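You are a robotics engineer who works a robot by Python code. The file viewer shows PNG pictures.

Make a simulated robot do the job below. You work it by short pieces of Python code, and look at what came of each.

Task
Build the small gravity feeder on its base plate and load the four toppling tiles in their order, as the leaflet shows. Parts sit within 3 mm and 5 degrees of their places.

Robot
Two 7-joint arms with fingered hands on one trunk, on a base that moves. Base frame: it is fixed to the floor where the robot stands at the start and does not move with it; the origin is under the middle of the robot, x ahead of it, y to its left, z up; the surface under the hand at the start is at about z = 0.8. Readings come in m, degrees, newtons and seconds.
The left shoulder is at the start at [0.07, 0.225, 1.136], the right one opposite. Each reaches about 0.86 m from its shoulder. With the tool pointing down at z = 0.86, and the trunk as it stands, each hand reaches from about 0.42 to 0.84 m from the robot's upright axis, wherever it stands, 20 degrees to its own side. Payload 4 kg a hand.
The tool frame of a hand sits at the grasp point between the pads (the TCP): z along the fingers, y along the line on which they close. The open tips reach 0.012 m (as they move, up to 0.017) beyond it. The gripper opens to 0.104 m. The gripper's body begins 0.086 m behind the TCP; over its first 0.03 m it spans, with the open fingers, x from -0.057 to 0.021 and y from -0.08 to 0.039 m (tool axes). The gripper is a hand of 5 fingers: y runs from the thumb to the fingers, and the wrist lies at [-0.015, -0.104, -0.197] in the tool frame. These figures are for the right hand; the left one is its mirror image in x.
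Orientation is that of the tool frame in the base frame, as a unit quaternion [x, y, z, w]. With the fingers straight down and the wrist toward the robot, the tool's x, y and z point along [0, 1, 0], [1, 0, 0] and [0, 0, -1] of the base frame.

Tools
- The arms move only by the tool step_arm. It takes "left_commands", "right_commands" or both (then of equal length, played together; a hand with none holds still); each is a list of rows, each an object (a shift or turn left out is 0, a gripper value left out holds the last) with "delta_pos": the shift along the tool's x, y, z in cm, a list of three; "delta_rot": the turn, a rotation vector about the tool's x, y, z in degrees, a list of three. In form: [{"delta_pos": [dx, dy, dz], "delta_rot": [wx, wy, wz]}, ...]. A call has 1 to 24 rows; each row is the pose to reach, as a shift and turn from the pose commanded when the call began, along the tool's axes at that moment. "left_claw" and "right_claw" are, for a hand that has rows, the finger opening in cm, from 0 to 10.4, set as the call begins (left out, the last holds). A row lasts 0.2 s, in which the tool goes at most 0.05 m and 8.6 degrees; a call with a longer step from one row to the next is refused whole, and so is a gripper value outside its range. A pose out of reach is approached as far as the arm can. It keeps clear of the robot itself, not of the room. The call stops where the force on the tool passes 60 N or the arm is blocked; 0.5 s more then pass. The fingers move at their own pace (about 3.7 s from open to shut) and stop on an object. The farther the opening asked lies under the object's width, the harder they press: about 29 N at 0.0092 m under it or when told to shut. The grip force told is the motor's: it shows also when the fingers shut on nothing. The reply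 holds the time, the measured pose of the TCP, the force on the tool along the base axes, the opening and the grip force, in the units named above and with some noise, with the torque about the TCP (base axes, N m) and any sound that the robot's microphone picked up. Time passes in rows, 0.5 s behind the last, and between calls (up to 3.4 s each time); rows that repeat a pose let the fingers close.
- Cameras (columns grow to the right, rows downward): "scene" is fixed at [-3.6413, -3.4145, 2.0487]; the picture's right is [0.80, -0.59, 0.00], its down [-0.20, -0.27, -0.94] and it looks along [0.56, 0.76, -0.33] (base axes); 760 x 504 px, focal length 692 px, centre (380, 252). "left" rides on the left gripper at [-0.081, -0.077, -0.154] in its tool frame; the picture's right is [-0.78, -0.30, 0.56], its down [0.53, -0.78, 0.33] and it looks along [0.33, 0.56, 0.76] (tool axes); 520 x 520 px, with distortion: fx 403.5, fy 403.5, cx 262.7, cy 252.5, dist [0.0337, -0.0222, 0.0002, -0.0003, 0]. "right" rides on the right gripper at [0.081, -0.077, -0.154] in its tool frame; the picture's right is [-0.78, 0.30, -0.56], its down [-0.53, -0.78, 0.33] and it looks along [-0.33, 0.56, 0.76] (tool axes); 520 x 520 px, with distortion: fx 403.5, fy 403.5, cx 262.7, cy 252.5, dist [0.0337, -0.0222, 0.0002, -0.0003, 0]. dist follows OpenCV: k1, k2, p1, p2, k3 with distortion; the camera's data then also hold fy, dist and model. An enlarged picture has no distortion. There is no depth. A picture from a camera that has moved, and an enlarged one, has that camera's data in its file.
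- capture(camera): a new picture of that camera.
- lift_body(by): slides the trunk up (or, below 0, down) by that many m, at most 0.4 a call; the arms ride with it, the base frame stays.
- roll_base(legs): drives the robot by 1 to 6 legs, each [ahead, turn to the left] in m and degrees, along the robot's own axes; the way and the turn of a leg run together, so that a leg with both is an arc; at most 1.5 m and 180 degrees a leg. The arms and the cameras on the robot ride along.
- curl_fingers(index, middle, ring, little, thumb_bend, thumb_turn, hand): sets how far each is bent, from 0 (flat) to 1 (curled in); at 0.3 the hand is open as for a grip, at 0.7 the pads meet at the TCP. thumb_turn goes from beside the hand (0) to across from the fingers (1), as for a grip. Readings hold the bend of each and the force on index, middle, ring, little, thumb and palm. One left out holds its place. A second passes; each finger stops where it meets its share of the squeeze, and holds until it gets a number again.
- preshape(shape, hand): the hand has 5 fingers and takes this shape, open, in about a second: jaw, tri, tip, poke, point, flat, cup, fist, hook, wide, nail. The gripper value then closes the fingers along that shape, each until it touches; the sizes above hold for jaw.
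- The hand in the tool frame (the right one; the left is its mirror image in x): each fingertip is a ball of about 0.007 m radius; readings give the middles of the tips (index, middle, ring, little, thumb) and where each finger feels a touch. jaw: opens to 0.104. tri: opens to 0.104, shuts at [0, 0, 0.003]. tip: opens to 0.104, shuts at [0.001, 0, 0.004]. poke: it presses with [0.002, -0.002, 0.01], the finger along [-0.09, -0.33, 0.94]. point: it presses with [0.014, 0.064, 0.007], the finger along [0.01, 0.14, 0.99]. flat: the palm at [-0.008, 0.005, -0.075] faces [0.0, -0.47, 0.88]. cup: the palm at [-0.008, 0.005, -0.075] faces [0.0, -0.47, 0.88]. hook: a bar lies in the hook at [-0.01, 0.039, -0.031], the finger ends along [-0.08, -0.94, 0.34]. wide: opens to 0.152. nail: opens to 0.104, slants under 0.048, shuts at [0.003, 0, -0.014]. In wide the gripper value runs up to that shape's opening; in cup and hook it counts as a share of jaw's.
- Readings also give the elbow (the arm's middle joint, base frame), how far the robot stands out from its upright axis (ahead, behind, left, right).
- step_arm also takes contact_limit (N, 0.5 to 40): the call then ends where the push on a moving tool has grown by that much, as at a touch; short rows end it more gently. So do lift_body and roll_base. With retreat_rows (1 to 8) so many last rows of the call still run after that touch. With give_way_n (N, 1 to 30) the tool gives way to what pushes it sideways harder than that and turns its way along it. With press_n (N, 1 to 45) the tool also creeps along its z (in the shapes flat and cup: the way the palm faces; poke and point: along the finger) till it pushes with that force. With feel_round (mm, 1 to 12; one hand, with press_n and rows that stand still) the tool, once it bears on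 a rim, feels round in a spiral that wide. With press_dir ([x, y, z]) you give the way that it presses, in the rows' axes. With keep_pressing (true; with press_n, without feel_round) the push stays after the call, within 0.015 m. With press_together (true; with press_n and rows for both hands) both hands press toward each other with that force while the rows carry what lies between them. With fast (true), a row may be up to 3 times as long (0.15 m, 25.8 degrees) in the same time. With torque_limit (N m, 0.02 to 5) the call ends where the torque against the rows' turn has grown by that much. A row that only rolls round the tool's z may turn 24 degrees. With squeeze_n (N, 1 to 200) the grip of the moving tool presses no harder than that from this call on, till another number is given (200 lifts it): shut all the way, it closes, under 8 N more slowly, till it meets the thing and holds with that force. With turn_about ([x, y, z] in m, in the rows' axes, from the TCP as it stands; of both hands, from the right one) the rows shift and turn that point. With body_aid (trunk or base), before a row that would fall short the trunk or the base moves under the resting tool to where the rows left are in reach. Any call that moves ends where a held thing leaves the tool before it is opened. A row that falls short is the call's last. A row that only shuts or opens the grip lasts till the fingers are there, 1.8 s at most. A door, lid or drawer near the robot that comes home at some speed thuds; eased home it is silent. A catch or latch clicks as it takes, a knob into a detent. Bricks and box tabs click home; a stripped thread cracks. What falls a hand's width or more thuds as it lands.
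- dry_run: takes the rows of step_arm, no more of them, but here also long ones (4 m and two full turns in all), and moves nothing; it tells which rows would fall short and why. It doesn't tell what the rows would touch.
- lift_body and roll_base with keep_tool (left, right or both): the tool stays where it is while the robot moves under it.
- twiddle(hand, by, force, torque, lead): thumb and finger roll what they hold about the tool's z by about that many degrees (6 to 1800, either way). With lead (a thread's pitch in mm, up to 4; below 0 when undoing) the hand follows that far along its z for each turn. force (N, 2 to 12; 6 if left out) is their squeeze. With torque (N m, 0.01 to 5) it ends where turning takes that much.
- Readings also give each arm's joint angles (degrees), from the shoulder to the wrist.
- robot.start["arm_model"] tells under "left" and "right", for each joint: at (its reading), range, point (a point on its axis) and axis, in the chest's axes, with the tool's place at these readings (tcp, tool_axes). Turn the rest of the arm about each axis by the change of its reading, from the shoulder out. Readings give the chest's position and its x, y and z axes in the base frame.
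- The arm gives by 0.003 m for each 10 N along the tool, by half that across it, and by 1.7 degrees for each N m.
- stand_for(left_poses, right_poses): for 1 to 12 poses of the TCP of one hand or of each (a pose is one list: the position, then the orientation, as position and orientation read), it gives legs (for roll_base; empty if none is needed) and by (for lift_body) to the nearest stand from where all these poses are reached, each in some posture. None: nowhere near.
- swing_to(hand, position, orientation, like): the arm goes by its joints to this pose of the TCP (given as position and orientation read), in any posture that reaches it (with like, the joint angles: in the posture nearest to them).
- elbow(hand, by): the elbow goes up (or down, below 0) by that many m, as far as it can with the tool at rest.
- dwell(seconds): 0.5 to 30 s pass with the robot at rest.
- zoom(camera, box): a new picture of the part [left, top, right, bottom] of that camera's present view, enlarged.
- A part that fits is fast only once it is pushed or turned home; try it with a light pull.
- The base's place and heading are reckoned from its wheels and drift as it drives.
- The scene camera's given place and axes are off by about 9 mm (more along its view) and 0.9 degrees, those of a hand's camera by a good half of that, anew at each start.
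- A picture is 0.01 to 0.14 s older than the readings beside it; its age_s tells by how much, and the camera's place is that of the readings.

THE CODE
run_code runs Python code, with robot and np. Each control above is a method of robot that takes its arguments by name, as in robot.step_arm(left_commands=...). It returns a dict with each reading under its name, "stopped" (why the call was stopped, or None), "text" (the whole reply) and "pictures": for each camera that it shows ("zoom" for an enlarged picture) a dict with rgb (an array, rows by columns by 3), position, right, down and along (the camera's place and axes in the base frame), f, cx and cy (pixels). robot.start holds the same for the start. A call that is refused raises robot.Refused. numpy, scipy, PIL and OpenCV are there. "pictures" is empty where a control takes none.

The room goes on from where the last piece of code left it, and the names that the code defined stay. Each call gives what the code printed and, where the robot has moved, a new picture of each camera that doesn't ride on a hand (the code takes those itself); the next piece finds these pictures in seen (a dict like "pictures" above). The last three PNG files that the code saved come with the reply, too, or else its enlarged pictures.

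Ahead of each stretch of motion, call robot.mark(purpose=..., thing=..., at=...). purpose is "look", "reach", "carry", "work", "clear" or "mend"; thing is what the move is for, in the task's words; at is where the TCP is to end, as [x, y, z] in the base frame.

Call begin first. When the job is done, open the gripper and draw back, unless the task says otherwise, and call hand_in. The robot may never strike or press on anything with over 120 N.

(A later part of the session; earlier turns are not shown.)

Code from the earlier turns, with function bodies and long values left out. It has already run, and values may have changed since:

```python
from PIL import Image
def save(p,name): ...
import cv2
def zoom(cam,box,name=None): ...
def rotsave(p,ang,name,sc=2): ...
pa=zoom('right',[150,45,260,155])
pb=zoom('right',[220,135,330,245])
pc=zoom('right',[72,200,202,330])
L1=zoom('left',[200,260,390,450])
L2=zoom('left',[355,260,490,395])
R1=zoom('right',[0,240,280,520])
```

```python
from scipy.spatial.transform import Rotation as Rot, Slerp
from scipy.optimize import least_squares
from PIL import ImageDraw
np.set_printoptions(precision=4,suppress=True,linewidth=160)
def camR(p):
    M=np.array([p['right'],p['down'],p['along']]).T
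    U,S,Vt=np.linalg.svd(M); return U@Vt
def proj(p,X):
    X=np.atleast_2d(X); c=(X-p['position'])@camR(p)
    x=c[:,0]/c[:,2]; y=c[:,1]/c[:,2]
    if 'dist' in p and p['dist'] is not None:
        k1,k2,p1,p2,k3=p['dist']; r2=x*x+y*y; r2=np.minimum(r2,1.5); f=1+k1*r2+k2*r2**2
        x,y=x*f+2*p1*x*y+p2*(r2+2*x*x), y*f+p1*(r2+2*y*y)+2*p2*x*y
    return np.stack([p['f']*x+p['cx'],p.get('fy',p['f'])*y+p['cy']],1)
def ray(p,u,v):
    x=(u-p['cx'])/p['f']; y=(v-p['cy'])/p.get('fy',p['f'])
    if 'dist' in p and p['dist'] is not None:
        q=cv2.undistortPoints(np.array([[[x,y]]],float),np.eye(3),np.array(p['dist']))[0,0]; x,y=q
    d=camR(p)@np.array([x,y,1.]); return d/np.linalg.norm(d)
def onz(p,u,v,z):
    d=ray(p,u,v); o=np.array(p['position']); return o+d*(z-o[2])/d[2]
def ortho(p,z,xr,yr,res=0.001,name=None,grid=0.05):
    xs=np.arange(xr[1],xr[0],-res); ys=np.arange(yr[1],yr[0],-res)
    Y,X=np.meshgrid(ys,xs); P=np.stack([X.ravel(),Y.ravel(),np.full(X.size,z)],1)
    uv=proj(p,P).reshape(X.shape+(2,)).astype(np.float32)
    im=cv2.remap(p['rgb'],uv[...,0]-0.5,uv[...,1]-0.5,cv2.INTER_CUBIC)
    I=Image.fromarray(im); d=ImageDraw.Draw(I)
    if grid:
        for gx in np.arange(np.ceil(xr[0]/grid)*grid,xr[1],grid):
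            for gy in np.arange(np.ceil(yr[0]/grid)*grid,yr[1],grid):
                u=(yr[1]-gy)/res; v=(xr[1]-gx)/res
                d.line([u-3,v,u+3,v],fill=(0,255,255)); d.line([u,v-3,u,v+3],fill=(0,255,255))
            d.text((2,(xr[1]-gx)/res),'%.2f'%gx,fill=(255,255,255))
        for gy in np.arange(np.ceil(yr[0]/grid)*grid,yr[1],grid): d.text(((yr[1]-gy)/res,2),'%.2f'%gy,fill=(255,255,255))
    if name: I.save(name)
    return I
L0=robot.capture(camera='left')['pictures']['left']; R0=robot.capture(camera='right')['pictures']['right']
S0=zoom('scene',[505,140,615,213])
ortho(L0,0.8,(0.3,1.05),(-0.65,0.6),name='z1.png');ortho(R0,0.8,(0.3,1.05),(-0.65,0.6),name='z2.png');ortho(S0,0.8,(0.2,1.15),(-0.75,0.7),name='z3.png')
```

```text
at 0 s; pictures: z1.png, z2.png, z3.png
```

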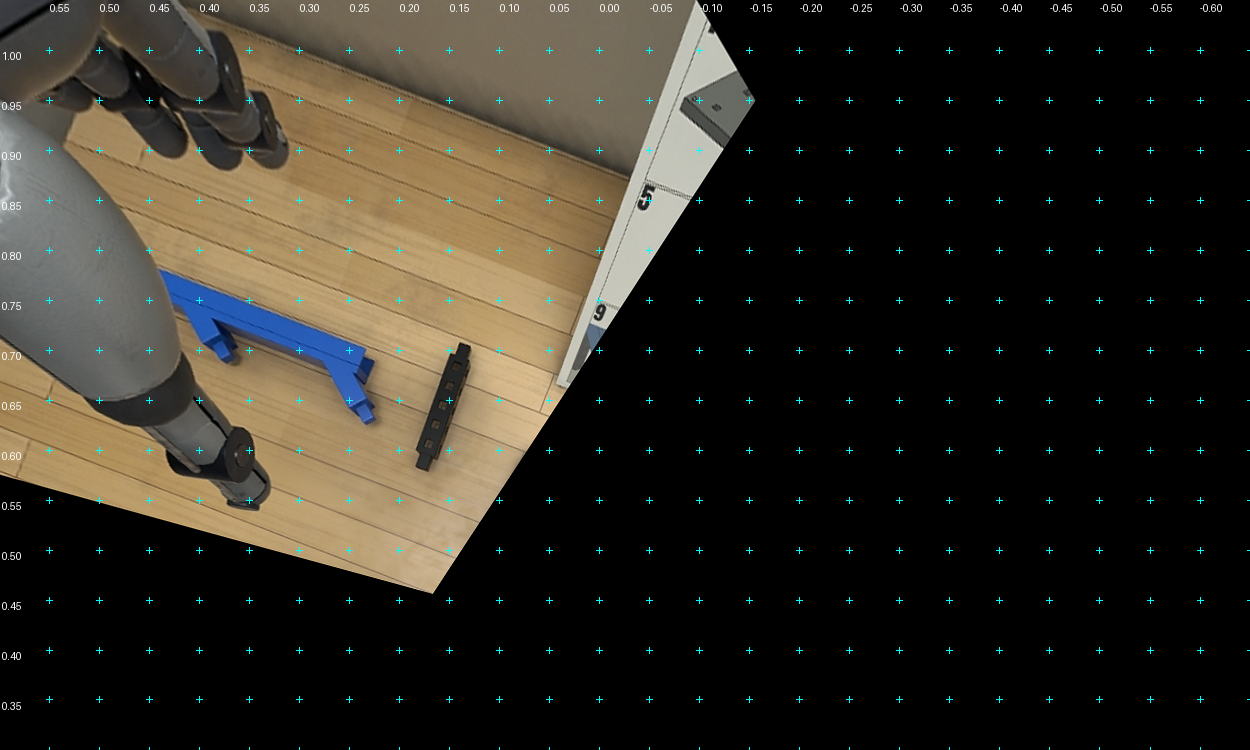

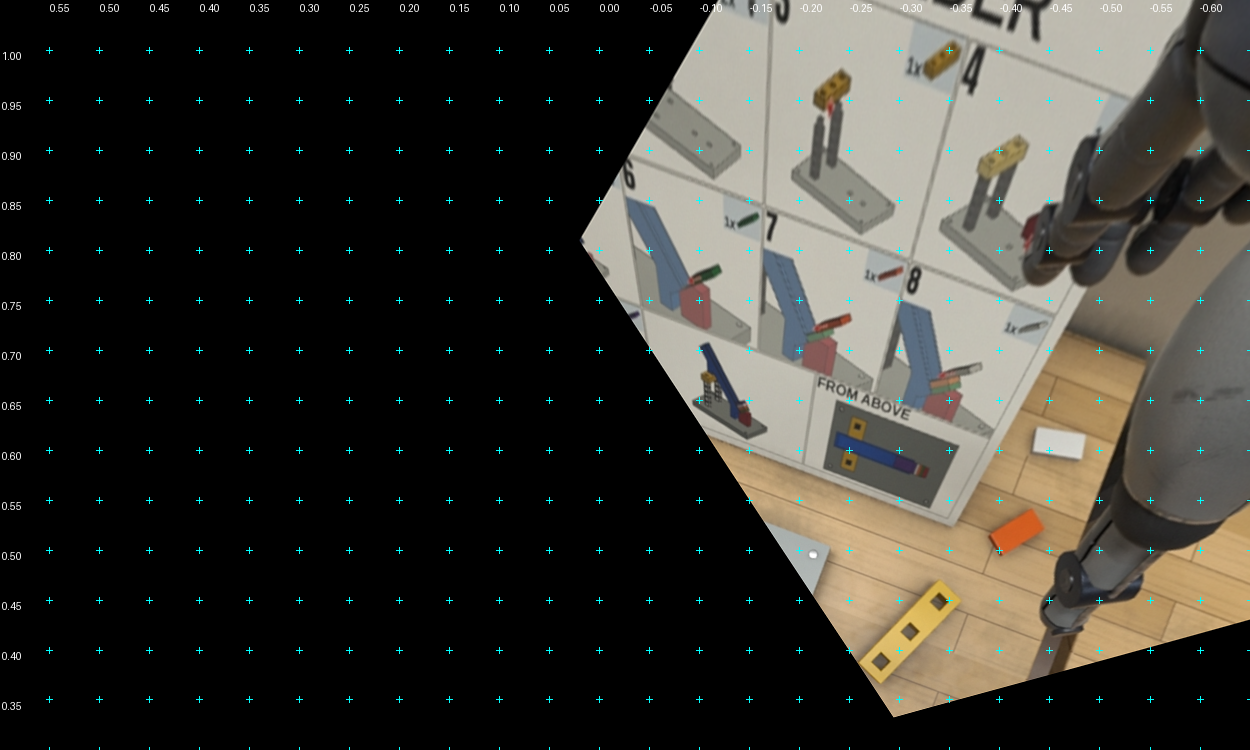

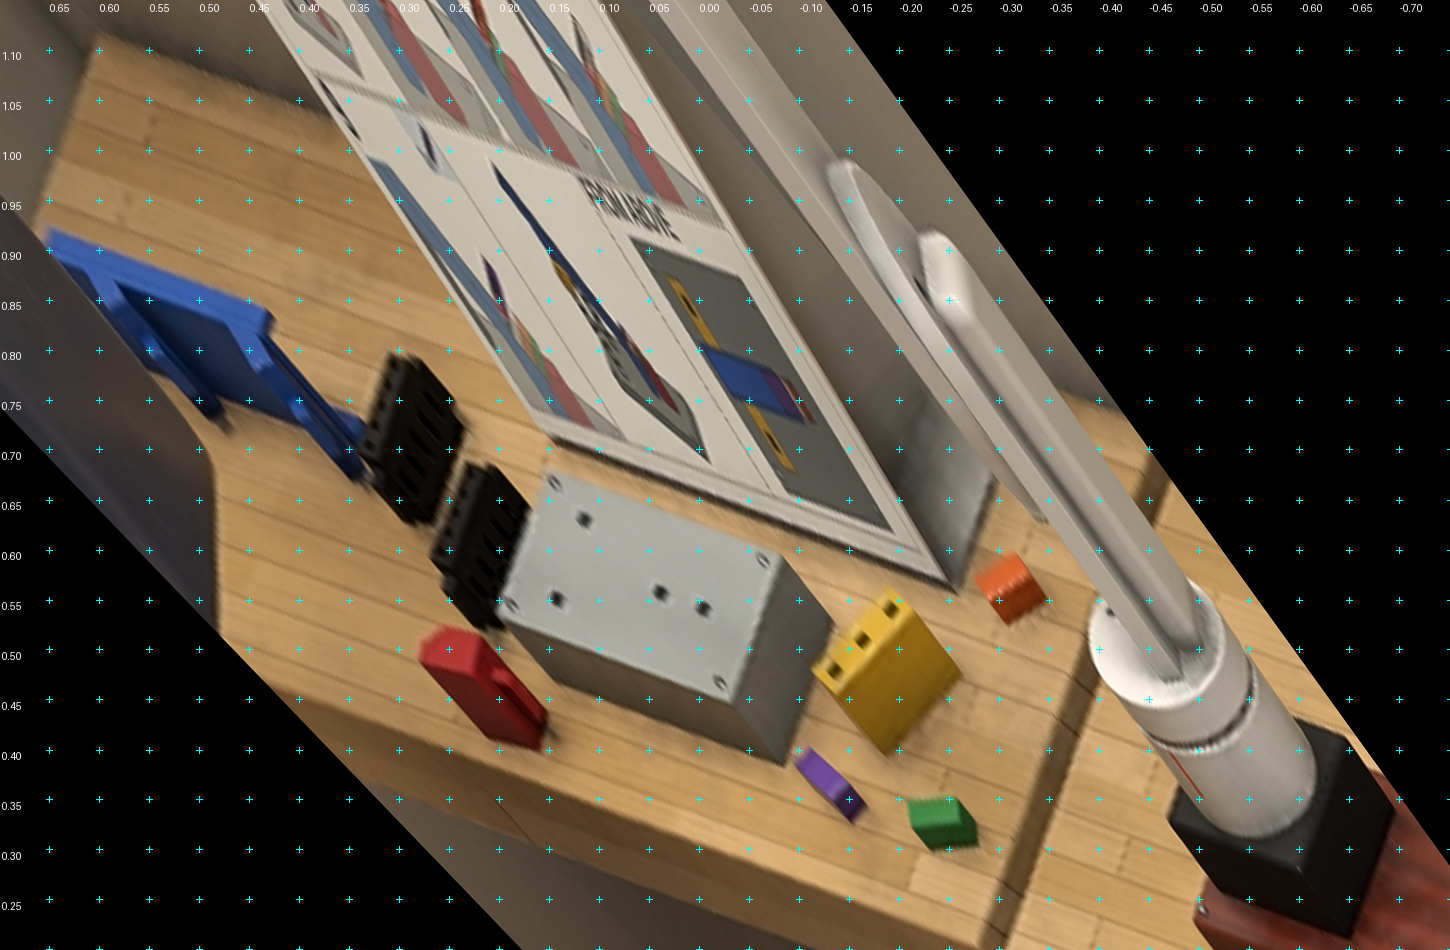

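```python
def show(p,name,sc=2,pts=None,lines=None,ticks=True,crop=None,gamma=None):
    a=p['rgb']
    if gamma: a=(255*(a/255.)**gamma).astype(np.uint8)
    im=Image.fromarray(a); x0=y0=0
    if crop: im=im.crop(crop); x0,y0=crop[:2]
    im=im.resize((int(im.width*sc),int(im.height*sc)),Image.BICUBIC); d=ImageDraw.Draw(im)
    if pts is not None:
        for q in proj(p,np.array(pts)):
            u,v=(q-[x0,y0])*sc; d.line([u-4,v,u+4,v],fill=(255,0,255)); d.line([u,v-4,u,v+4],fill=(255,0,255))
    if lines is not None:
        for A,B in lines:
            q=(proj(p,np.array([A,B]))-[x0,y0])*sc; d.line([*q[0],*q[1]],fill=(0,255,0))
    im.save(name); return im
S1=zoom('scene',[515,152,565,185]); show(S1,'z1.png')
S2=zoom('scene',[545,162,600,198]); show(S2,'z2.png')
L3=zoom('left',[420,190,520,290]); show(L3,'z3.png')
```

```text
at 0 s; pictures: z1.png, z2.png, z3.png
```

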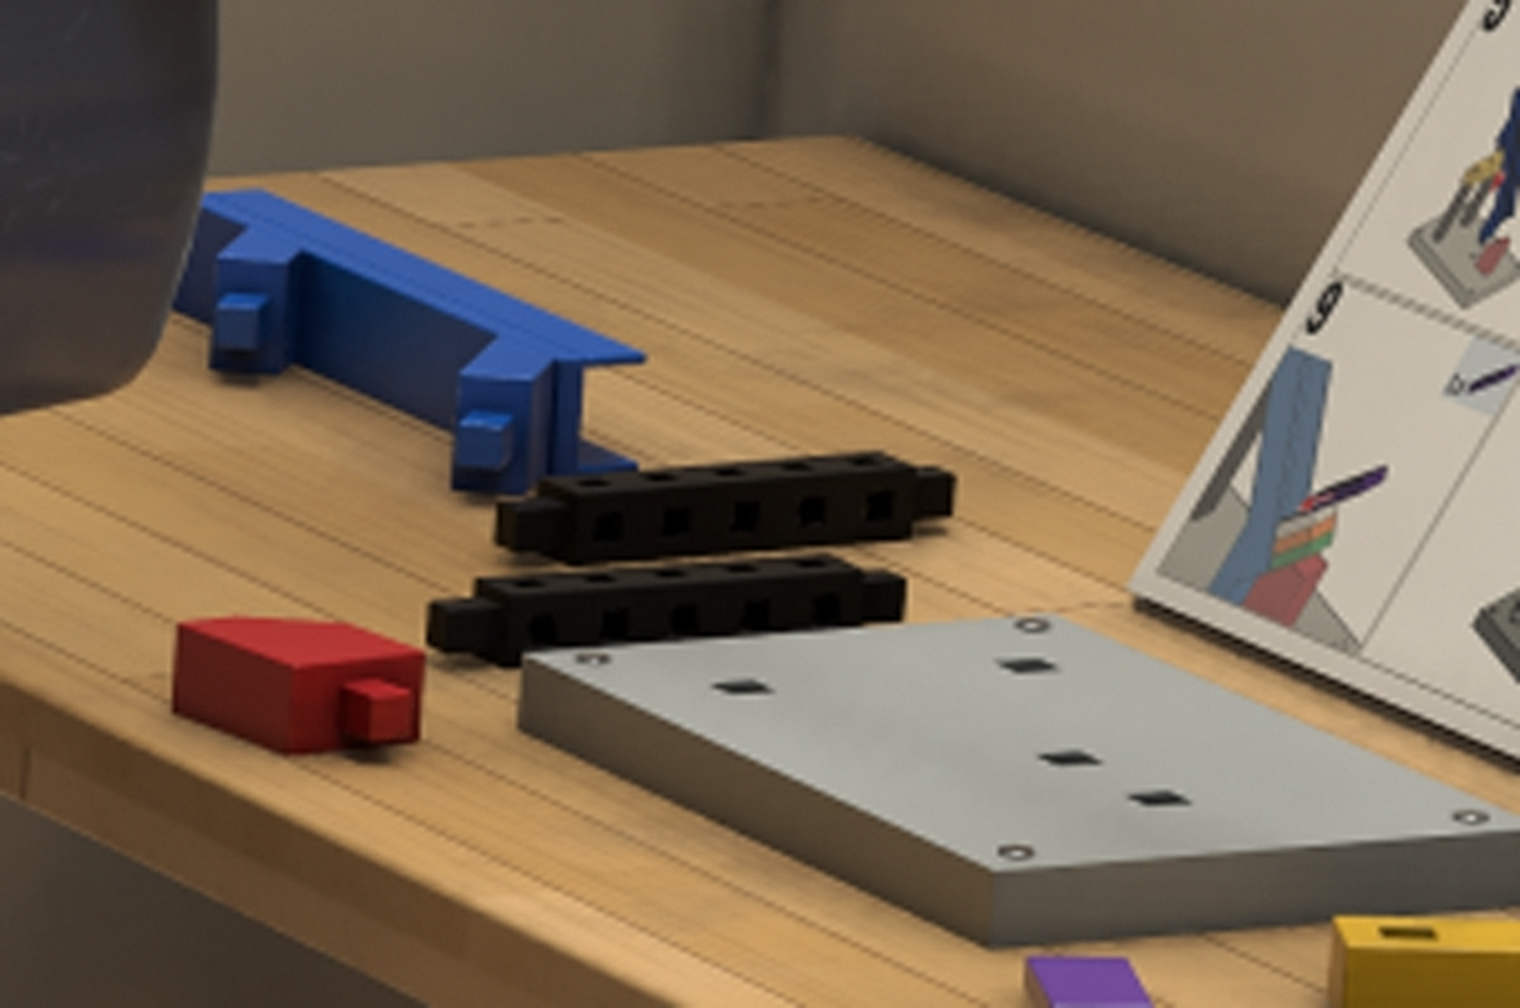

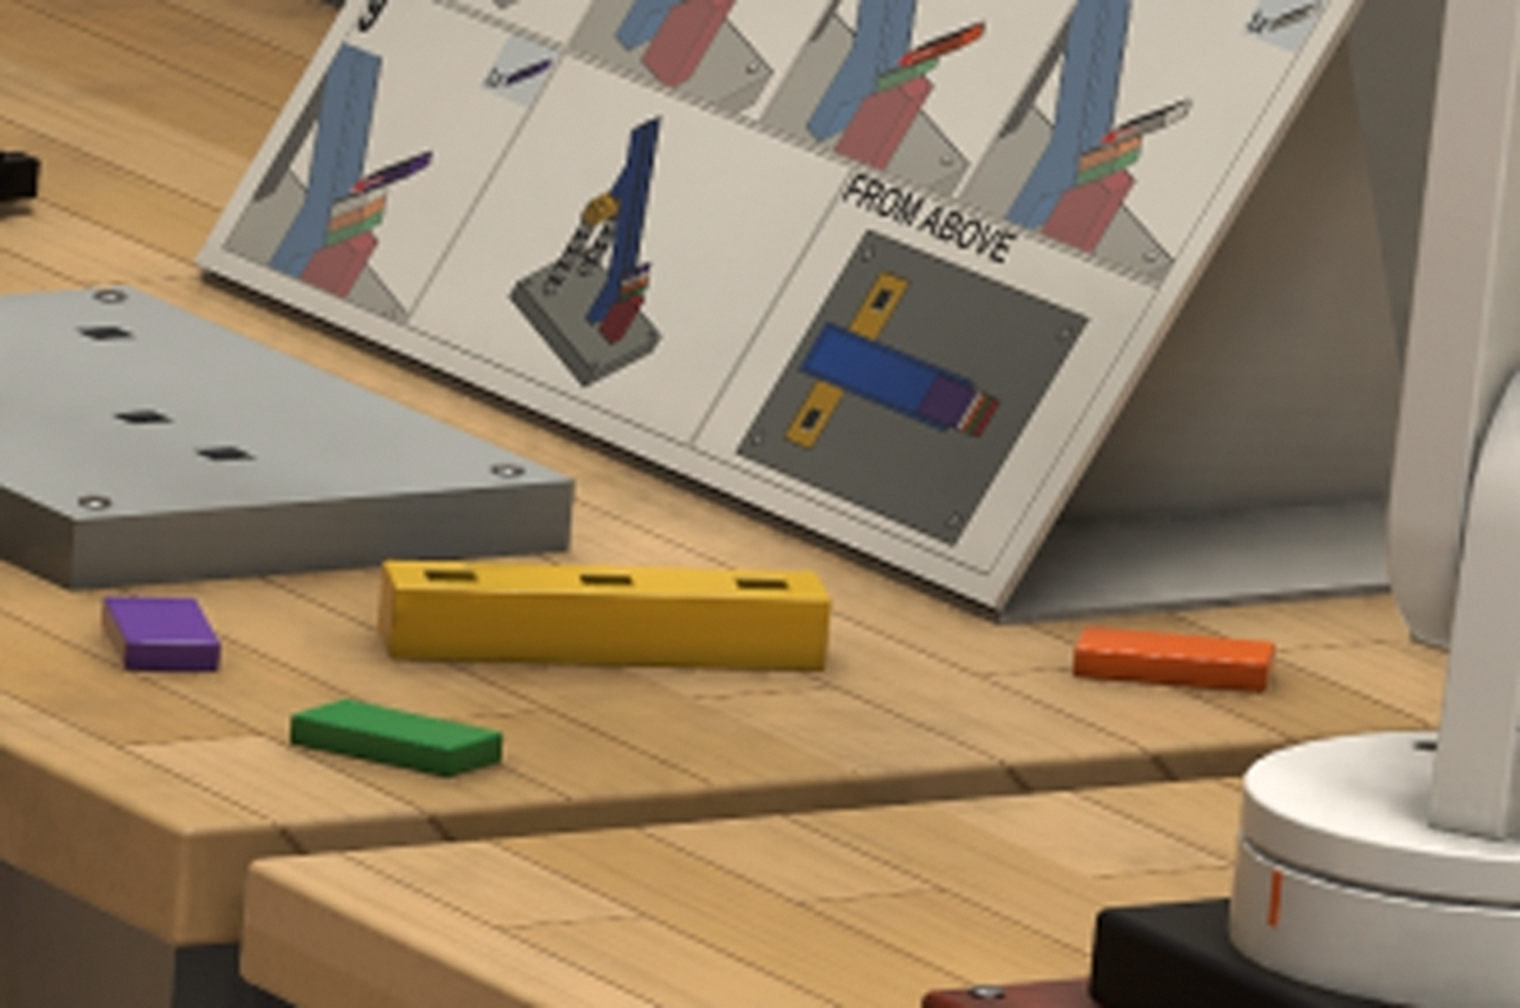

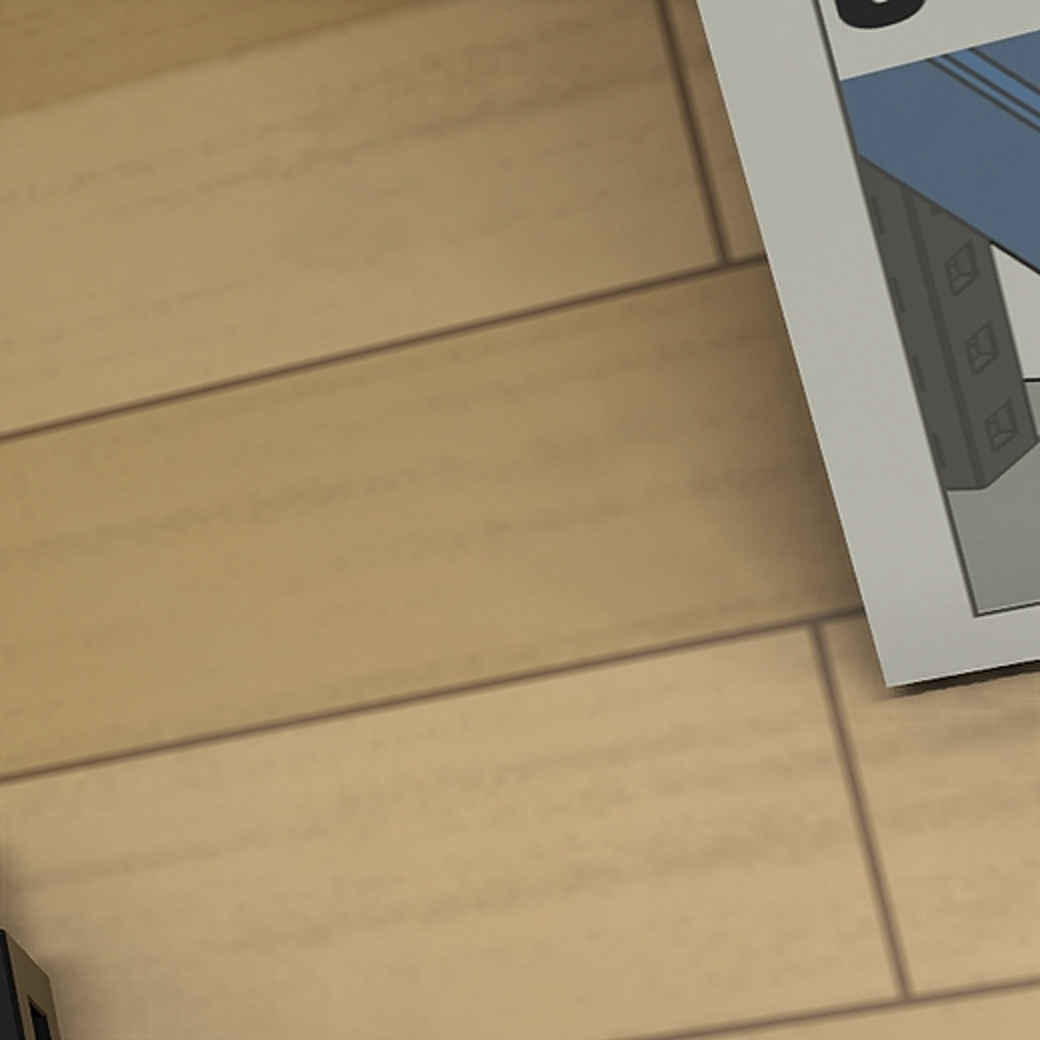

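```python
cor=[(L3,(888,687),S1,(1129,586),0.804),(R1,(590,398),S2,(998,609),0.804),(R1,(177,262),S2,(573,479),0.82),(R1,(503,645),S2,(830,601),0.82),(R1,(42,857),S2,(393,587),0.82),(L1,(773,297),S1,(645,354),0.834),(R1,(101,254),S2,(507,470),0.821)]
def corr(p,w):
    q=dict(p); M=Rot.from_rotvec(w).as_matrix()@camR(p); q['right'],q['down'],q['along']=M.T; return q
def f(w):
    return np.concatenate([proj(corr(s,w),onz(h,a[0]/2,a[1]/2,z))[0]-np.array(b)/2 for h,a,s,b,z in cor]+[w*50])
sol=least_squares(f,np.zeros(3)); wS=sol.x; print(np.degrees(wS),sol.fun)
TH=np.radians(-20); U=np.array([np.cos(TH),np.sin(TH),0]); V=np.array([-np.sin(TH),np.cos(TH),0]); Z=np.array([0,0,1.]); B=np.array([U,V,Z]).T
def b(X): return np.array(X)@B
def w(u,v,z): return B@np.array([u,v,z])
S1c=corr(S1,wS);S2c=corr(S2,wS)
for n,p,q,z in [('postholeN',S1c,(743,687),.82),('postholeF',S1c,(1027,665),.82),('ramphole',S1c,(1071,758),.82),('stophole',S1c,(1159,798),.82),
 ('plate NL',S1c,(523,654),.82),('plate NR',S1c,(993,872),.82),('plate FL',S1c,(1055,616),.82),('plateFR',S2c,(573,479),.82),('plate NR bot',S1c,(988,944),.80),
 ('post2 near',S1c,(508,591),.818),('post2 far',S1c,(862,567),.818),('post1 near',S1c,(575,491),.818),('post1 far',S1c,(914,464),.818),
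 ('stop a',S1c,(179,625),.824),('stop b',S1c,(295,666),.824),('stop c',S1c,(423,653),.824),('stop d',S1c,(343,621),.824),('stop e',S1c,(228,617),.824),('stop b bot',S1c,(289,752),.80),
 ('purple',S2c,(161,621),.8075),('green',S2c,(397,725),.8075),('orange',S2c,(1176,643),.8075),('bench corner',S2c,(183,832),.8),('bench far',S1c,(848,136),.8),('white',R1,(938,324),.8075),('orange',R1,(755,503),.8075),('xbar',R1,(277,685),.82),('white arm base',S2c,(1460,790),.87)]:
    X=onz(p,q[0]/2,q[1]/2,z); print(n,X,b(X))
for n,p,q,z in [('rail end',L1,(773,297),.834),('rail far',L1,(46,406),.834),('floor end',L1,(778,376),.834),('bot end',L1,(777,414),.834),('foot1a',L1,(864,489),.834),('foot1b',L1,(814,565),.834),('foot2a',L1,(273,519),.834),('foot2b',L1,(232,584),.834),('f1 root',L1,(641,431),.834),('f2root',L1,(233,480),.834),('f2root',L1,(141,491),.834),
  ('p1',L2,(366,177),.818),('p1',L2,(502,150),.818),('p1',L2,(632,850),.818),('p1',L2,(481,862),.818),('peg',L2,(387,89),.815),('peg',L2,(465,71),.815),('peg',L2,(540,976),.815),('peg',L2,(629,970),.815)]:
    X=onz(p,q[0]/2,q[1]/2,z); print(n,X,b(X))
```

```text
[-0.3944 -0.0575 -0.5314] [-10.2135   2.9506   0.2096   3.1038   2.2012   0.6552   2.3461  -0.3435   5.8472  -0.686   -1.7944  -4.8145   2.4679  -0.681   -0.3442  -0.0501  -0.4638]
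postholeN [ 0.4526 -0.0145  0.82  ] [0.4303 0.1411 0.82  ]
postholeF [ 0.5296 -0.0407  0.82  ] [0.5116 0.1429 0.82  ]
ramphole [ 0.4602 -0.1131  0.82  ] [0.4711 0.0512 0.82  ]
stophole [ 0.4449 -0.1534  0.82  ] [0.4706 0.008  0.82  ]
plate NL [0.4351 0.0422 0.82  ] [0.3944 0.1884 0.82  ]
plate NR [ 0.3523 -0.1795  0.82  ] [ 0.3924 -0.0481  0.82  ]
plate FL [ 0.5778 -0.0092  0.82  ] [0.5461 0.1889 0.82  ]
plateFR [ 0.4985 -0.2278  0.82  ] [ 0.5464 -0.0435  0.82  ]
plate NR bot [ 0.3592 -0.1743  0.8   ] [ 0.3971 -0.0409  0.8   ]
post2 near [0.4922 0.0973 0.818 ] [0.4293 0.2597 0.818 ]
post2 far [0.5874 0.0619 0.818 ] [0.5308 0.2591 0.818 ]
post1 near [0.5944 0.1644 0.818 ] [0.5024 0.3577 0.818 ]
post1 far [0.6916 0.1333 0.818 ] [0.6043 0.3618 0.818 ]
stop a [0.3751 0.1036 0.824 ] [0.3171 0.2257 0.824 ]
stop b [0.365  0.0558 0.824 ] [0.3239 0.1773 0.824 ]
stop c [0.4021 0.0465 0.824 ] [0.3619 0.1812 0.824 ]
stop d [0.4124 0.0822 0.824 ] [0.3594 0.2183 0.824 ]
stop e [0.3919 0.1024 0.824 ] [0.3333 0.2303 0.824 ]
stop b bot [0.3712 0.061  0.8   ] [0.328  0.1843 0.8   ]
purple [ 0.3253 -0.2331  0.8075] [ 0.3854 -0.1078  0.8075]
green [ 0.2887 -0.3414  0.8075] [ 0.3881 -0.2221  0.8075]
orange [ 0.5246 -0.4062  0.8075] [ 0.6319 -0.2023  0.8075]
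bench corner [ 0.1812 -0.3617  0.8   ] [ 0.294 -0.278  0.8  ]
bench far [1.0689 0.4762 0.8   ] [0.8416 0.8131 0.8   ]
white [ 0.6034 -0.454   0.8075] [ 0.7223 -0.2202  0.8075]
orange [ 0.5167 -0.4137  0.8075] [ 0.627  -0.212   0.8075]
xbar [ 0.4173 -0.306   0.82  ] [ 0.4968 -0.1448  0.82  ]
white arm base [ 0.2511 -0.6897  0.87  ] [ 0.4718 -0.5622  0.87  ]
rail end [0.6879 0.2248 0.834 ] [0.5695 0.4466 0.834 ]
rail far [0.7622 0.4168 0.834 ] [0.5737 0.6524 0.834 ]
floor end [0.672  0.2312 0.834 ] [0.5524 0.4471 0.834 ]
bot end [0.6648 0.2349 0.834 ] [0.5444 0.4481 0.834 ]
foot1a [0.6422 0.2246 0.834 ] [0.5267 0.4307 0.834 ]
foot1b [0.6333 0.241  0.834 ] [0.5127 0.4431 0.834 ]
foot2a [0.7022 0.3605 0.834 ] [0.5365 0.579  0.834 ]
foot2b [0.6931 0.3767 0.834 ] [0.5225 0.591  0.834 ]
f1 root [0.6762 0.2648 0.834 ] [0.5449 0.4801 0.834 ]
f2root [0.7163 0.3682 0.834 ] [0.5472 0.591  0.834 ]
f2root [0.7267 0.3949 0.834 ] [0.5478 0.6197 0.834 ]
p1 [0.6904 0.1484 0.818 ] [0.5981 0.3756 0.818 ]
p1 [0.6837 0.1298 0.818 ] [0.5981 0.3558 0.818 ]
p1 [0.5904 0.1633 0.818 ] [0.499  0.3554 0.818 ]
p1 [0.5973 0.1817 0.818 ] [0.4991 0.375  0.818 ]
peg [0.7021 0.1394 0.815 ] [0.6121 0.3712 0.815 ]
peg [0.6984 0.1285 0.815 ] [0.6123 0.3596 0.815 ]
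peg [0.5817 0.1825 0.815 ] [0.4842 0.3705 0.815 ]
peg [0.5778 0.1718 0.815 ] [0.4842 0.3591 0.815 ]
at 0 s; pictures: none, as the robot has not moved
```

```python
AM=robot.start['arm_model']
def rodr(a,t):
    K=np.array([[0,-a[2],a[1]],[a[2],0,-a[0]],[-a[1],a[0],0]]); return np.eye(3)+np.sin(t)*K+(1-np.cos(t))*K@K
ARM={}
for h in AM:
    m=AM[h]; ax=np.array(m['axis']); ax/=np.linalg.norm(ax,axis=1)[:,None]
    ARM[h]=dict(at=np.array(m['at']),rng=np.array(m['range']),pt=np.array(m['point']),ax=ax,tcp=np.array(m['tcp']),R=Rot.from_matrix(np.array(m['tool_axes']).T).as_matrix())
def fk(h,q):
    m=ARM[h]; R=np.eye(3); t=np.zeros(3); P=[];A=[]
    for i in range(7):
        P.append(R@m['pt'][i]+t); A.append(R@m['ax'][i])
        Ri=rodr(m['ax'][i],np.radians(q[i]-m['at'][i])); ti=m['pt'][i]-Ri@m['pt'][i]
        t=R@ti+t; R=R@Ri
    return R@m['tcp']+t,R@m['R'],np.array(P),np.array(A)
def ik(h,p,R,q0,it=80,center=0.3):
    m=ARM[h]; q=np.array(q0,float); lo,hi=m['rng'].T; mid=(lo+hi)/2; half=(hi-lo)/2
    for k in range(it):
        x,Rx,P,A=fk(h,q); e=np.r_[p-x,0.3*Rot.from_matrix(R@Rx.T).as_rotvec()]
        J=np.r_[np.cross(A,x-P).T,0.3*A.T]
        Ji=J.T@np.linalg.inv(J@J.T+1e-4*np.eye(6)); dq=Ji@e
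        if k<it-6:
            g=-((q-mid)/half)**5*center; dq+=(np.eye(7)-Ji@J)@g
        s=np.abs(dq).max(); 
        if s>0.35: dq*=0.35/s
        q=np.clip(q+np.degrees(dq),lo,hi)
    x,Rx,P,A=fk(h,q); err=np.linalg.norm(np.r_[p-x,0.3*Rot.from_matrix(R@Rx.T).as_rotvec()])
    return q,err,np.minimum(q-lo,hi-q).min(),P
def frame(y,z):
    z=np.array(z,float);z/=np.linalg.norm(z); y=np.array(y,float); y-=z*(y@z); y/=np.linalg.norm(y); return np.array([np.cross(y,z),y,z]).T
rng=np.random.default_rng(0)
def best(h,p,R,lift=0,base=(0,0,0),n=6):
    Rb=Rot.from_euler('z',base[2],degrees=True).as_matrix(); o=np.array([base[0],base[1],1.1367+lift])
    out=[]
    for k in range(n):
        lo,hi=ARM[h]['rng'].T
        q0=ARM[h]['at'] if k==0 else lo+(hi-lo)*(0.15+0.7*rng.random(7))
        q,e,mg,P=ik(h,Rb.T@(p-o),Rb.T@R,q0,it=50)
        if e<1e-3: out.append((mg,q,b(Rb@P[3]+o),b(Rb@P[5]+o)))
    out.sort(key=lambda t:-t[0]); return out
s=lambda a:np.sin(np.radians(a)); c=lambda a:np.cos(np.radians(a))
az=lambda a:U*c(a)+V*s(a)
cands={
 'post2 pick A0':('left',w(.505,.269,.812),frame(V,-Z)),
 'post2 pick B25':('left',w(.455,.269,.812),frame(-V,U*s(25)-Z*c(25))),
 'post1 pick A0':('left',w(.575,.365,.812),frame(V,-Z)),
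 'post1 pick B25':('left',w(.525,.365,.812),frame(-V,U*s(25)-Z*c(25))),
 'postF place z=u':('left',w(.511,.143,.895),frame(V,U)),
 'postN place z=u':('left',w(.43,.143,.895),frame(V,U)),
 'postF place z=-v 0':('left',w(.511,.143,.895),frame(U,-V)),
 'postF place z=-v 25':('left',w(.511,.143,.895),frame(U,-V*c(25)-Z*s(25))),
 'postN place z=-v 25':('left',w(.43,.143,.895),frame(U,-V*c(25)-Z*s(25))),
 'stop pick y=-u 50':('left',w(.34,.21,.815),frame(-U,-V*s(50)-Z*c(50))),
 'stop place y=-v 50':('left',w(.471,.008,.85),frame(-V,-U*c(50)-Z*s(50))),
 'stop pick y=u 35':('left',w(.34,.21,.815),frame(U,-V*s(35)-Z*c(35))),
 'stop place y=v 35':('left',w(.471,.008,.85),frame(V,-U*c(35)-Z*s(35))),
 'R stop pick y=u 50':('right',w(.34,.21,.815),frame(U,-V*s(50)-Z*c(50))),
 'R stop place y=v 50':('right',w(.471,.008,.85),frame(V,-U*c(50)-Z*s(50))),
 'ramp pick':('left',w(.558,.55,.83),frame(U,-V*s(15)-Z*c(15))),
 'ramp place':('left',w(.46,.1,.93),frame(-V+Z,U*c(15)+(-V-Z)*.707*s(15))),
 'ramp pick y=-u':('left',w(.558,.55,.83),frame(-U,-Z)),
 'ramp place y=-u':('left',w(.46,.1,.93),frame(V-Z,U)),
 'xbar pick':('right',w(.497,-.145,.812),frame(az(65),-Z)),
 'xbar place':('right',w(.471,.143,.93),frame(V,-Z)),
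 'green':('right',w(.388,-.222,.81),frame(az(20),az(110)*s(25)-Z*c(25))),
 'orange':('right',w(.627,-.212,.81),frame(az(53),az(143)*s(25)-Z*c(25))),
 'white':('right',w(.722,-.22,.81),frame(az(14),az(104)*s(25)-Z*c(25))),
 'purple':('right',w(.385,-.108,.81),frame(az(-30),az(60)*s(25)-Z*c(25))),
 'tile place':('right',w(.471,.01,.89),frame(U,-V*s(20)-Z*c(20))),
}
import time;t0=time.time()
for n,(h,p,R) in cands.items():
    for lift in (0,0.2):
        o=best(h,p,R,lift)
        print(n,lift,'NONE' if not o else (round(o[0][0]),o[0][1].round(),o[0][2].round(2),o[0][3].round(2)))
print(time.time()-t0)
S3=zoom('scene',[520,100,685,209]); show(S3,'z1.png')
```

```text
post2 pick A0 0 (11, array([  82.,   10., -102.,   78.,   62., -104.,  140.]), array([0.28, 0.38, 1.09]), array([0.49, 0.16, 1.01]))
post2 pick A0 0.2 (20, array([  63.,   -3., -114.,   47., -125.,   82.,  -42.]), array([0.27, 0.3 , 1.18]), array([0.49, 0.16, 1.01]))
post2 pick B25 0 (44, array([ 45.,  41., -53., 100.,  85., -63., -77.]), array([0.1 , 0.49, 0.96]), array([0.39, 0.37, 1.  ]))
post2 pick B25 0.2 (57, array([ 45.,  34., -80.,  72., -76.,  37.,  74.]), array([0.12, 0.46, 1.14]), array([0.39, 0.37, 1.  ]))
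post1 pick A0 0 (12, array([  50.,  -10.,  -18.,   55.,  -31., -103.,   81.]), array([0.26, 0.26, 0.94]), array([0.56, 0.26, 1.01]))
post1 pick A0 0.2 NONE
post1 pick B25 0 (61, array([ 73.,  41., -86.,  72., -60.,  54.,  76.]), array([0.15, 0.51, 1.06]), array([0.46, 0.47, 1.  ]))
post1 pick B25 0.2 (33, array([  44.,   17.,  -40.,   35.,   87.,  -65., -131.]), array([0.18, 0.39, 1.12]), array([0.46, 0.47, 1.  ]))
postF place z=u 0 (18, array([ 10.,  -5., -54.,  96., 100.,  73., -16.]), array([0.07, 0.21, 0.82]), array([0.31, 0.04, 0.88]))
postF place z=u 0.2 (18, array([  24.,   -5.,  -83.,   51.,  -65.,  -87., -152.]), array([0.13, 0.23, 1.04]), array([0.31, 0.04, 0.88]))
postN place z=u 0 (21, array([ -5.,  -2., -55., 109.,  91.,  71., -18.]), array([-0.02,  0.2 ,  0.81]), array([0.23, 0.04, 0.88]))
postN place z=u 0.2 (21, array([ -1.,  -2., -56.,  68.,  82.,  75.,  21.]), array([0.01, 0.21, 1.01]), array([0.23, 0.04, 0.88]))
postF place z=-v 0 0 (34, array([ 56.,  35., -86.,  84.,  12.,  27., 138.]), array([0.15, 0.48, 0.98]), array([0.41, 0.34, 0.88]))
postF place z=-v 0 0.2 (27, array([  50.,    9., -120.,   30., -134.,  -63.,  -61.]), array([0.21, 0.35, 1.12]), array([0.41, 0.34, 0.88]))
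postF place z=-v 25 0 (49, array([ 50.,  36., -65.,  95.,  98., -28.,  32.]), array([0.13, 0.48, 0.96]), array([0.41, 0.33, 0.96]))
postF place z=-v 25 0.2 (48, array([ 52.,  25., -97.,  63.,   7.,  25., 123.]), array([0.18, 0.43, 1.15]), array([0.41, 0.33, 0.96]))
postN place z=-v 25 0 (32, array([ 16.,  22., -23., 112.,  72., -59.,  34.]), array([0.04, 0.38, 0.84]), array([0.33, 0.33, 0.96]))
postN place z=-v 25 0.2 (51, array([ 47.,  36., -96.,  82.,  14.,  17., 110.]), array([0.12, 0.47, 1.14]), array([0.33, 0.33, 0.96]))
stop pick y=-u 50 0 (23, array([ 72.,  35., -96.,  83., -46.,  92.,   5.]), array([0.18, 0.49, 1.05]), array([0.44, 0.35, 0.95]))
stop pick y=-u 50 0.2 (23, array([ 53.,  17., -95.,  45., -59.,  92., -19.]), array([0.2 , 0.4 , 1.14]), array([0.44, 0.35, 0.95]))
stop place y=-v 50 0 NONE
stop place y=-v 50 0.2 NONE
stop pick y=u 35 0 (16, array([  2.,  33., -19., 128.,  52., -67.,  29.]), array([-0.05,  0.41,  0.86]), array([0.24, 0.34, 0.97]))
stop pick y=u 35 0.2 (47, array([ -2.,  31., -32.,  97.,  58., -37.,   5.]), array([-0.06,  0.39,  1.05]), array([0.24, 0.34, 0.97]))
stop place y=v 35 0 NONE
stop place y=v 35 0.2 NONE
R stop pick y=u 50 0 NONE
R stop pick y=u 50 0.2 NONE
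R stop place y=v 50 0 (32, array([ 50.,  45., -55.,  85., 114., -83., -27.]), array([ 0.4 , -0.33,  0.99]), array([ 0.61, -0.1 ,  0.99]))
R stop place y=v 50 0.2 (49, array([ 55.,  33., -93.,  54., -43.,  66., 118.]), array([ 0.42, -0.26,  1.17]), array([ 0.61, -0.1 ,  0.99]))
ramp pick 0 (40, array([ 60.,  31., -33.,  42.,  72., -66., -24.]), array([0.18, 0.48, 1.01]), array([0.45, 0.62, 1.02]))
ramp pick 0.2 NONE
ramp place 0 (27, array([   1.,   13.,  -32.,  117.,   93.,  -19., -120.]), array([-0.01,  0.3 ,  0.81]), array([0.27, 0.22, 0.9 ]))
ramp place 0.2 (43, array([  40.,   25., -104.,   79., -114.,  -56.,  115.]), array([0.13, 0.41, 1.1 ]), array([0.27, 0.22, 0.9 ]))
ramp pick y=-u 0 NONE
ramp pick y=-u 0.2 NONE
ramp place y=-u 0 (9, array([  3., -14., -56., 115., 121.,  85.,  -7.]), array([0.05, 0.16, 0.82]), array([0.26, 0.02, 0.99]))
ramp place y=-u 0.2 (27, array([  23.,    4.,  -84.,   87.,  -42.,  -88., -138.]), array([0.11, 0.28, 1.03]), array([0.26, 0.02, 0.99]))
xbar pick 0 (24, array([  0.,  77., -18., 120.,  80., -46., -15.]), array([ 0.27, -0.48,  1.06]), array([ 0.47, -0.25,  1.01]))
xbar pick 0.2 (50, array([ 28.,  65., -72.,  94.,  78., -18., -26.]), array([ 0.31, -0.44,  1.2 ]), array([ 0.47, -0.25,  1.01]))
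xbar place 0 (37, array([ 69.,  35., -66., 107.,  79., -69.,  -3.]), array([ 0.45, -0.26,  1.04]), array([0.49, 0.04, 1.13]))
xbar place 0.2 (46, array([ 32.,  23., -46.,  95.,  54., -68., -26.]), array([ 0.35, -0.24,  1.08]), array([0.49, 0.04, 1.13]))
green 0 (10, array([  54.,  112., -103.,  134., -129.,    5., -129.]), array([ 0.17, -0.51,  1.2 ]), array([ 0.32, -0.35,  0.98]))
green 0.2 (34, array([-32.,  11.,  30., 103.,  66., -59., -33.]), array([ 0.02, -0.31,  1.05]), array([ 0.32, -0.35,  0.98]))
orange 0 (41, array([ 31.,  59., -25.,  70., 104., -74., -36.]), array([ 0.34, -0.41,  0.99]), array([ 0.64, -0.35,  0.98]))
orange 0.2 (22, array([ 36.,  28.,  20.,  24.,  53., -80., -73.]), array([ 0.37, -0.27,  1.12]), array([ 0.64, -0.35,  0.98]))
white 0 (68, array([ 38.,  63., -40.,  70.,  93., -46.,   2.]), array([ 0.35, -0.42,  1.02]), array([ 0.64, -0.34,  0.98]))
white 0.2 (24, array([ 44.,  19.,  65.,  26.,  14., -59., -55.]), array([ 0.39, -0.23,  1.12]), array([ 0.64, -0.34,  0.98]))
purple 0 NONE
purple 0.2 (28, array([-24.,  38., -36., 116., -32., -62., 122.]), array([ 0.12, -0.4 ,  1.09]), array([ 0.25, -0.14,  0.98]))
tile place 0 (21, array([ 110.,   23., -122.,  123., -112.,   93.,  -66.]), array([ 0.46, -0.19,  1.23]), array([0.37, 0.06, 1.08]))
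tile place 0.2 (21, array([  2.,  -2., -28., 105., -40., -91.,  34.]), array([ 0.16, -0.16,  1.01]), array([0.37, 0.06, 1.08]))
3.537478446960449
at 0 s; pictures: z1.png
```

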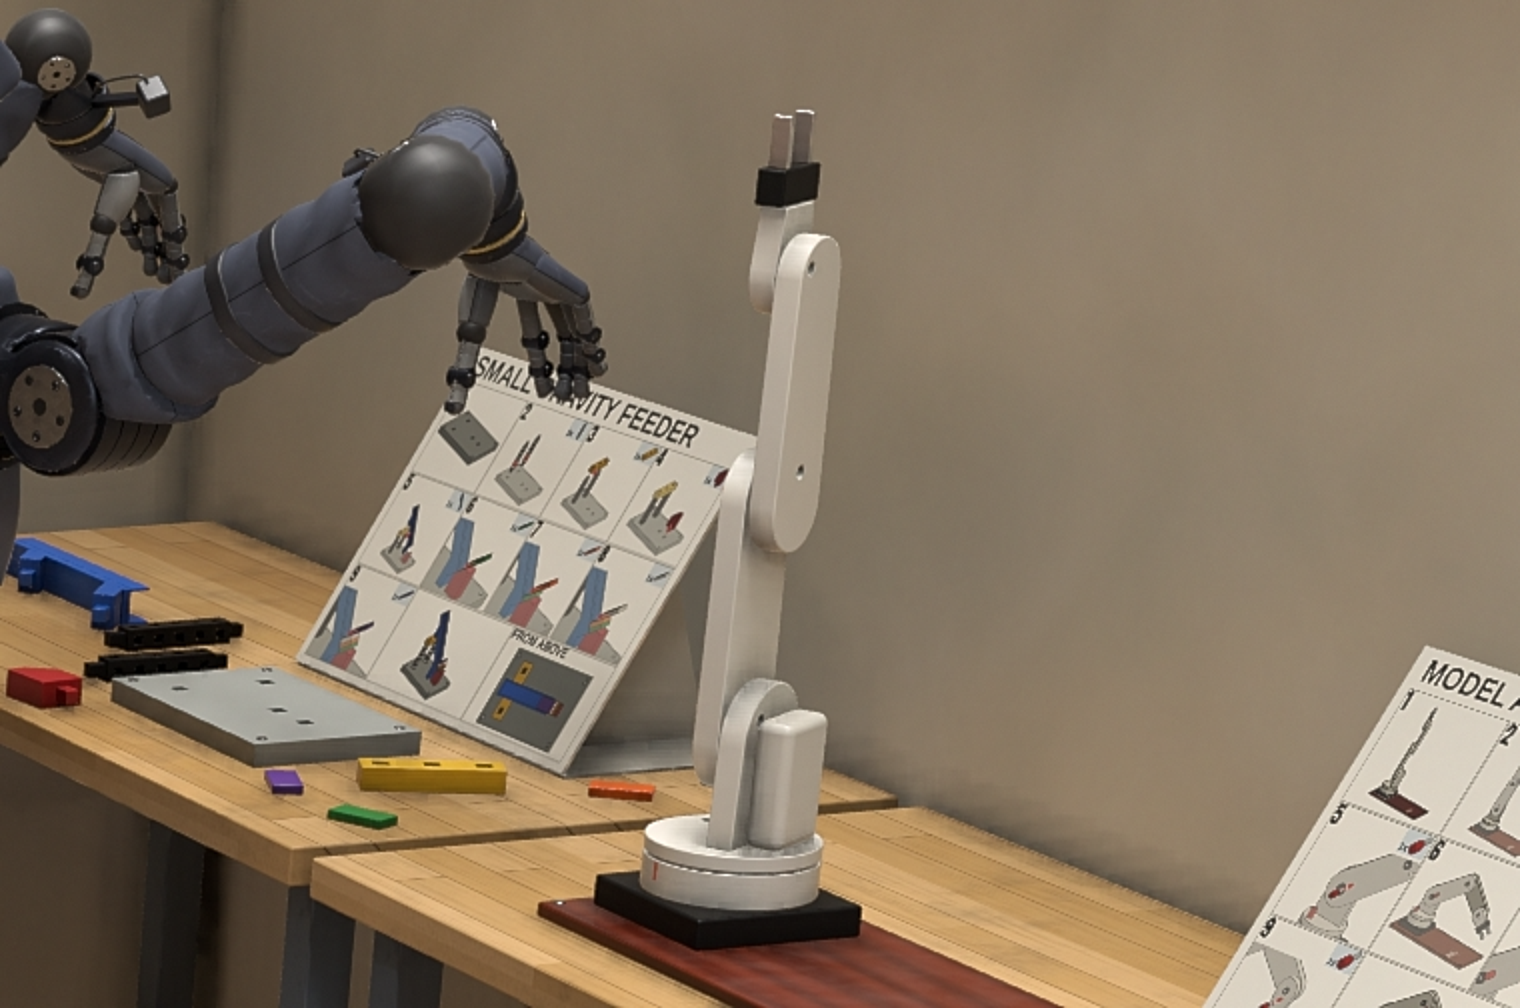

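```python
S3c=corr(S3,wS)
for n,q,z in [('board corner',(540,905),.812),('blk',(596,878),.84),('blk',(698,917),.84),('blk',(860,908),.84),('disc',(733,835),.885)]:
    print(n,b(onz(S3c,q[0]/2,q[1]/2,z)))
def onplane(p,u,v,n,d):
    r=ray(p,u,v); o=np.array(p['position']); return o+r*(d-o@n)/(r@n)
print('leaflet top left',b(onplane(S3c,478/2,346/2,V,0.268)))
cands['stop pick y=-u 45']=('left',w(.34,.21,.815),frame(-U,-V*s(45)-Z*c(45)))
cands['stop place y=-v 45']=('left',w(.471,.008,.85),frame(-V,-U*c(45)-Z*s(45)))
keys=['post2 pick B25','post1 pick B25','postF place z=-v 25','postN place z=-v 25','stop pick y=-u 50','stop place y=-v 50','ramp pick','ramp place','xbar pick','xbar place','green','orange','white','purple','tile place']
print(keys)
for hd in (-20,-30,-40):
  for fw in (0,0.06):
    for lift in (0.05,0.15,0.25):
        base=(fw*c(hd),fw*s(hd),hd); row=[]
        for k in keys:
            h,p,R=cands[k]; o=best(h,p,R,lift,base,n=5); row.append(round(o[0][0]) if o else -1)
        print(hd,fw,lift,row)
```

```text
board corner [ 0.362  -0.5132  0.812 ]
blk [ 0.3833 -0.5483  0.84  ]
blk [ 0.3939 -0.662   0.84  ]
blk [ 0.5203 -0.673   0.84  ]
disc [ 0.447  -0.6167  0.885 ]
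leaflet top left [0.7624 0.268  1.0663]
['post2 pick B25', 'post1 pick B25', 'postF place z=-v 25', 'postN place z=-v 25', 'stop pick y=-u 50', 'stop place y=-v 50', 'ramp pick', 'ramp place', 'xbar pick', 'xbar place', 'green', 'orange', 'white', 'purple', 'tile place']
-20 0 0.05 [33, 58, 38, 24, 34, 25, 56, 23, -1, 30, 23, 34, 20, 9, 7]
-20 0 0.15 [47, 70, 53, 40, 33, 28, 41, 42, 51, 30, 37, -1, -1, 25, 15]
-20 0 0.25 [61, 47, 39, 60, 34, -1, -1, 47, 58, 27, 57, -1, -1, 46, 23]
-20 0.06 0.05 [23, 46, 27, 15, 31, 36, 58, 16, 30, 32, 14, 47, 30, 3, 3]
-20 0.06 0.15 [37, 59, 43, 32, 41, 41, 58, 36, 43, 30, 30, 41, 36, 20, 18]
-20 0.06 0.25 [56, 53, 64, 41, 37, 25, 29, 46, 53, 31, 50, -1, -1, 38, 19]
-30 0 0.05 [28, 52, 32, 19, 36, 31, 53, 18, -1, 17, 28, -1, -1, 15, -1]
-30 0 0.15 [42, 58, 47, 35, 36, 34, 48, 38, 41, 16, 43, -1, -1, 31, 13]
-30 0 0.25 [56, 54, 68, 49, 37, -1, -1, 57, 42, 12, 39, -1, -1, 36, 14]
-30 0.06 0.05 [20, 42, 23, 13, 32, 38, 48, 13, 38, -1, 18, 40, 43, 8, -1]
-30 0.06 0.15 [34, 56, 39, 30, 46, 35, 56, 34, 51, 19, 34, 10, 11, 25, 9]
-30 0.06 0.25 [54, 65, 60, 51, 16, 46, 30, 39, 39, 17, 52, -1, -1, 45, 14]
-40 0 0.05 [25, 48, 28, 17, 37, 38, 43, 15, 44, 4, 36, -1, -1, -1, 7]
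-40 0 0.15 [39, 61, 43, 33, 49, 46, 49, 36, 36, 2, 50, -1, -1, -1, 9]
-40 0 0.25 [58, 58, 51, 54, 47, 37, -1, 42, 28, -1, 45, -1, -1, 33, 6]
-40 0.06 0.05 [20, 32, 22, 13, 31, 36, 39, 12, 48, 5, 24, 16, 16, 14, 4]
-40 0.06 0.15 [34, 55, 38, 25, 47, 37, 47, 33, 44, 5, 28, -1, -1, 30, 5]
-40 0.06 0.25 [30, 65, 58, 51, 52, 37, 21, 32, 38, 1, 53, -1, -1, 33, 7]
at 0 s; pictures: none, as the robot has not moved
```

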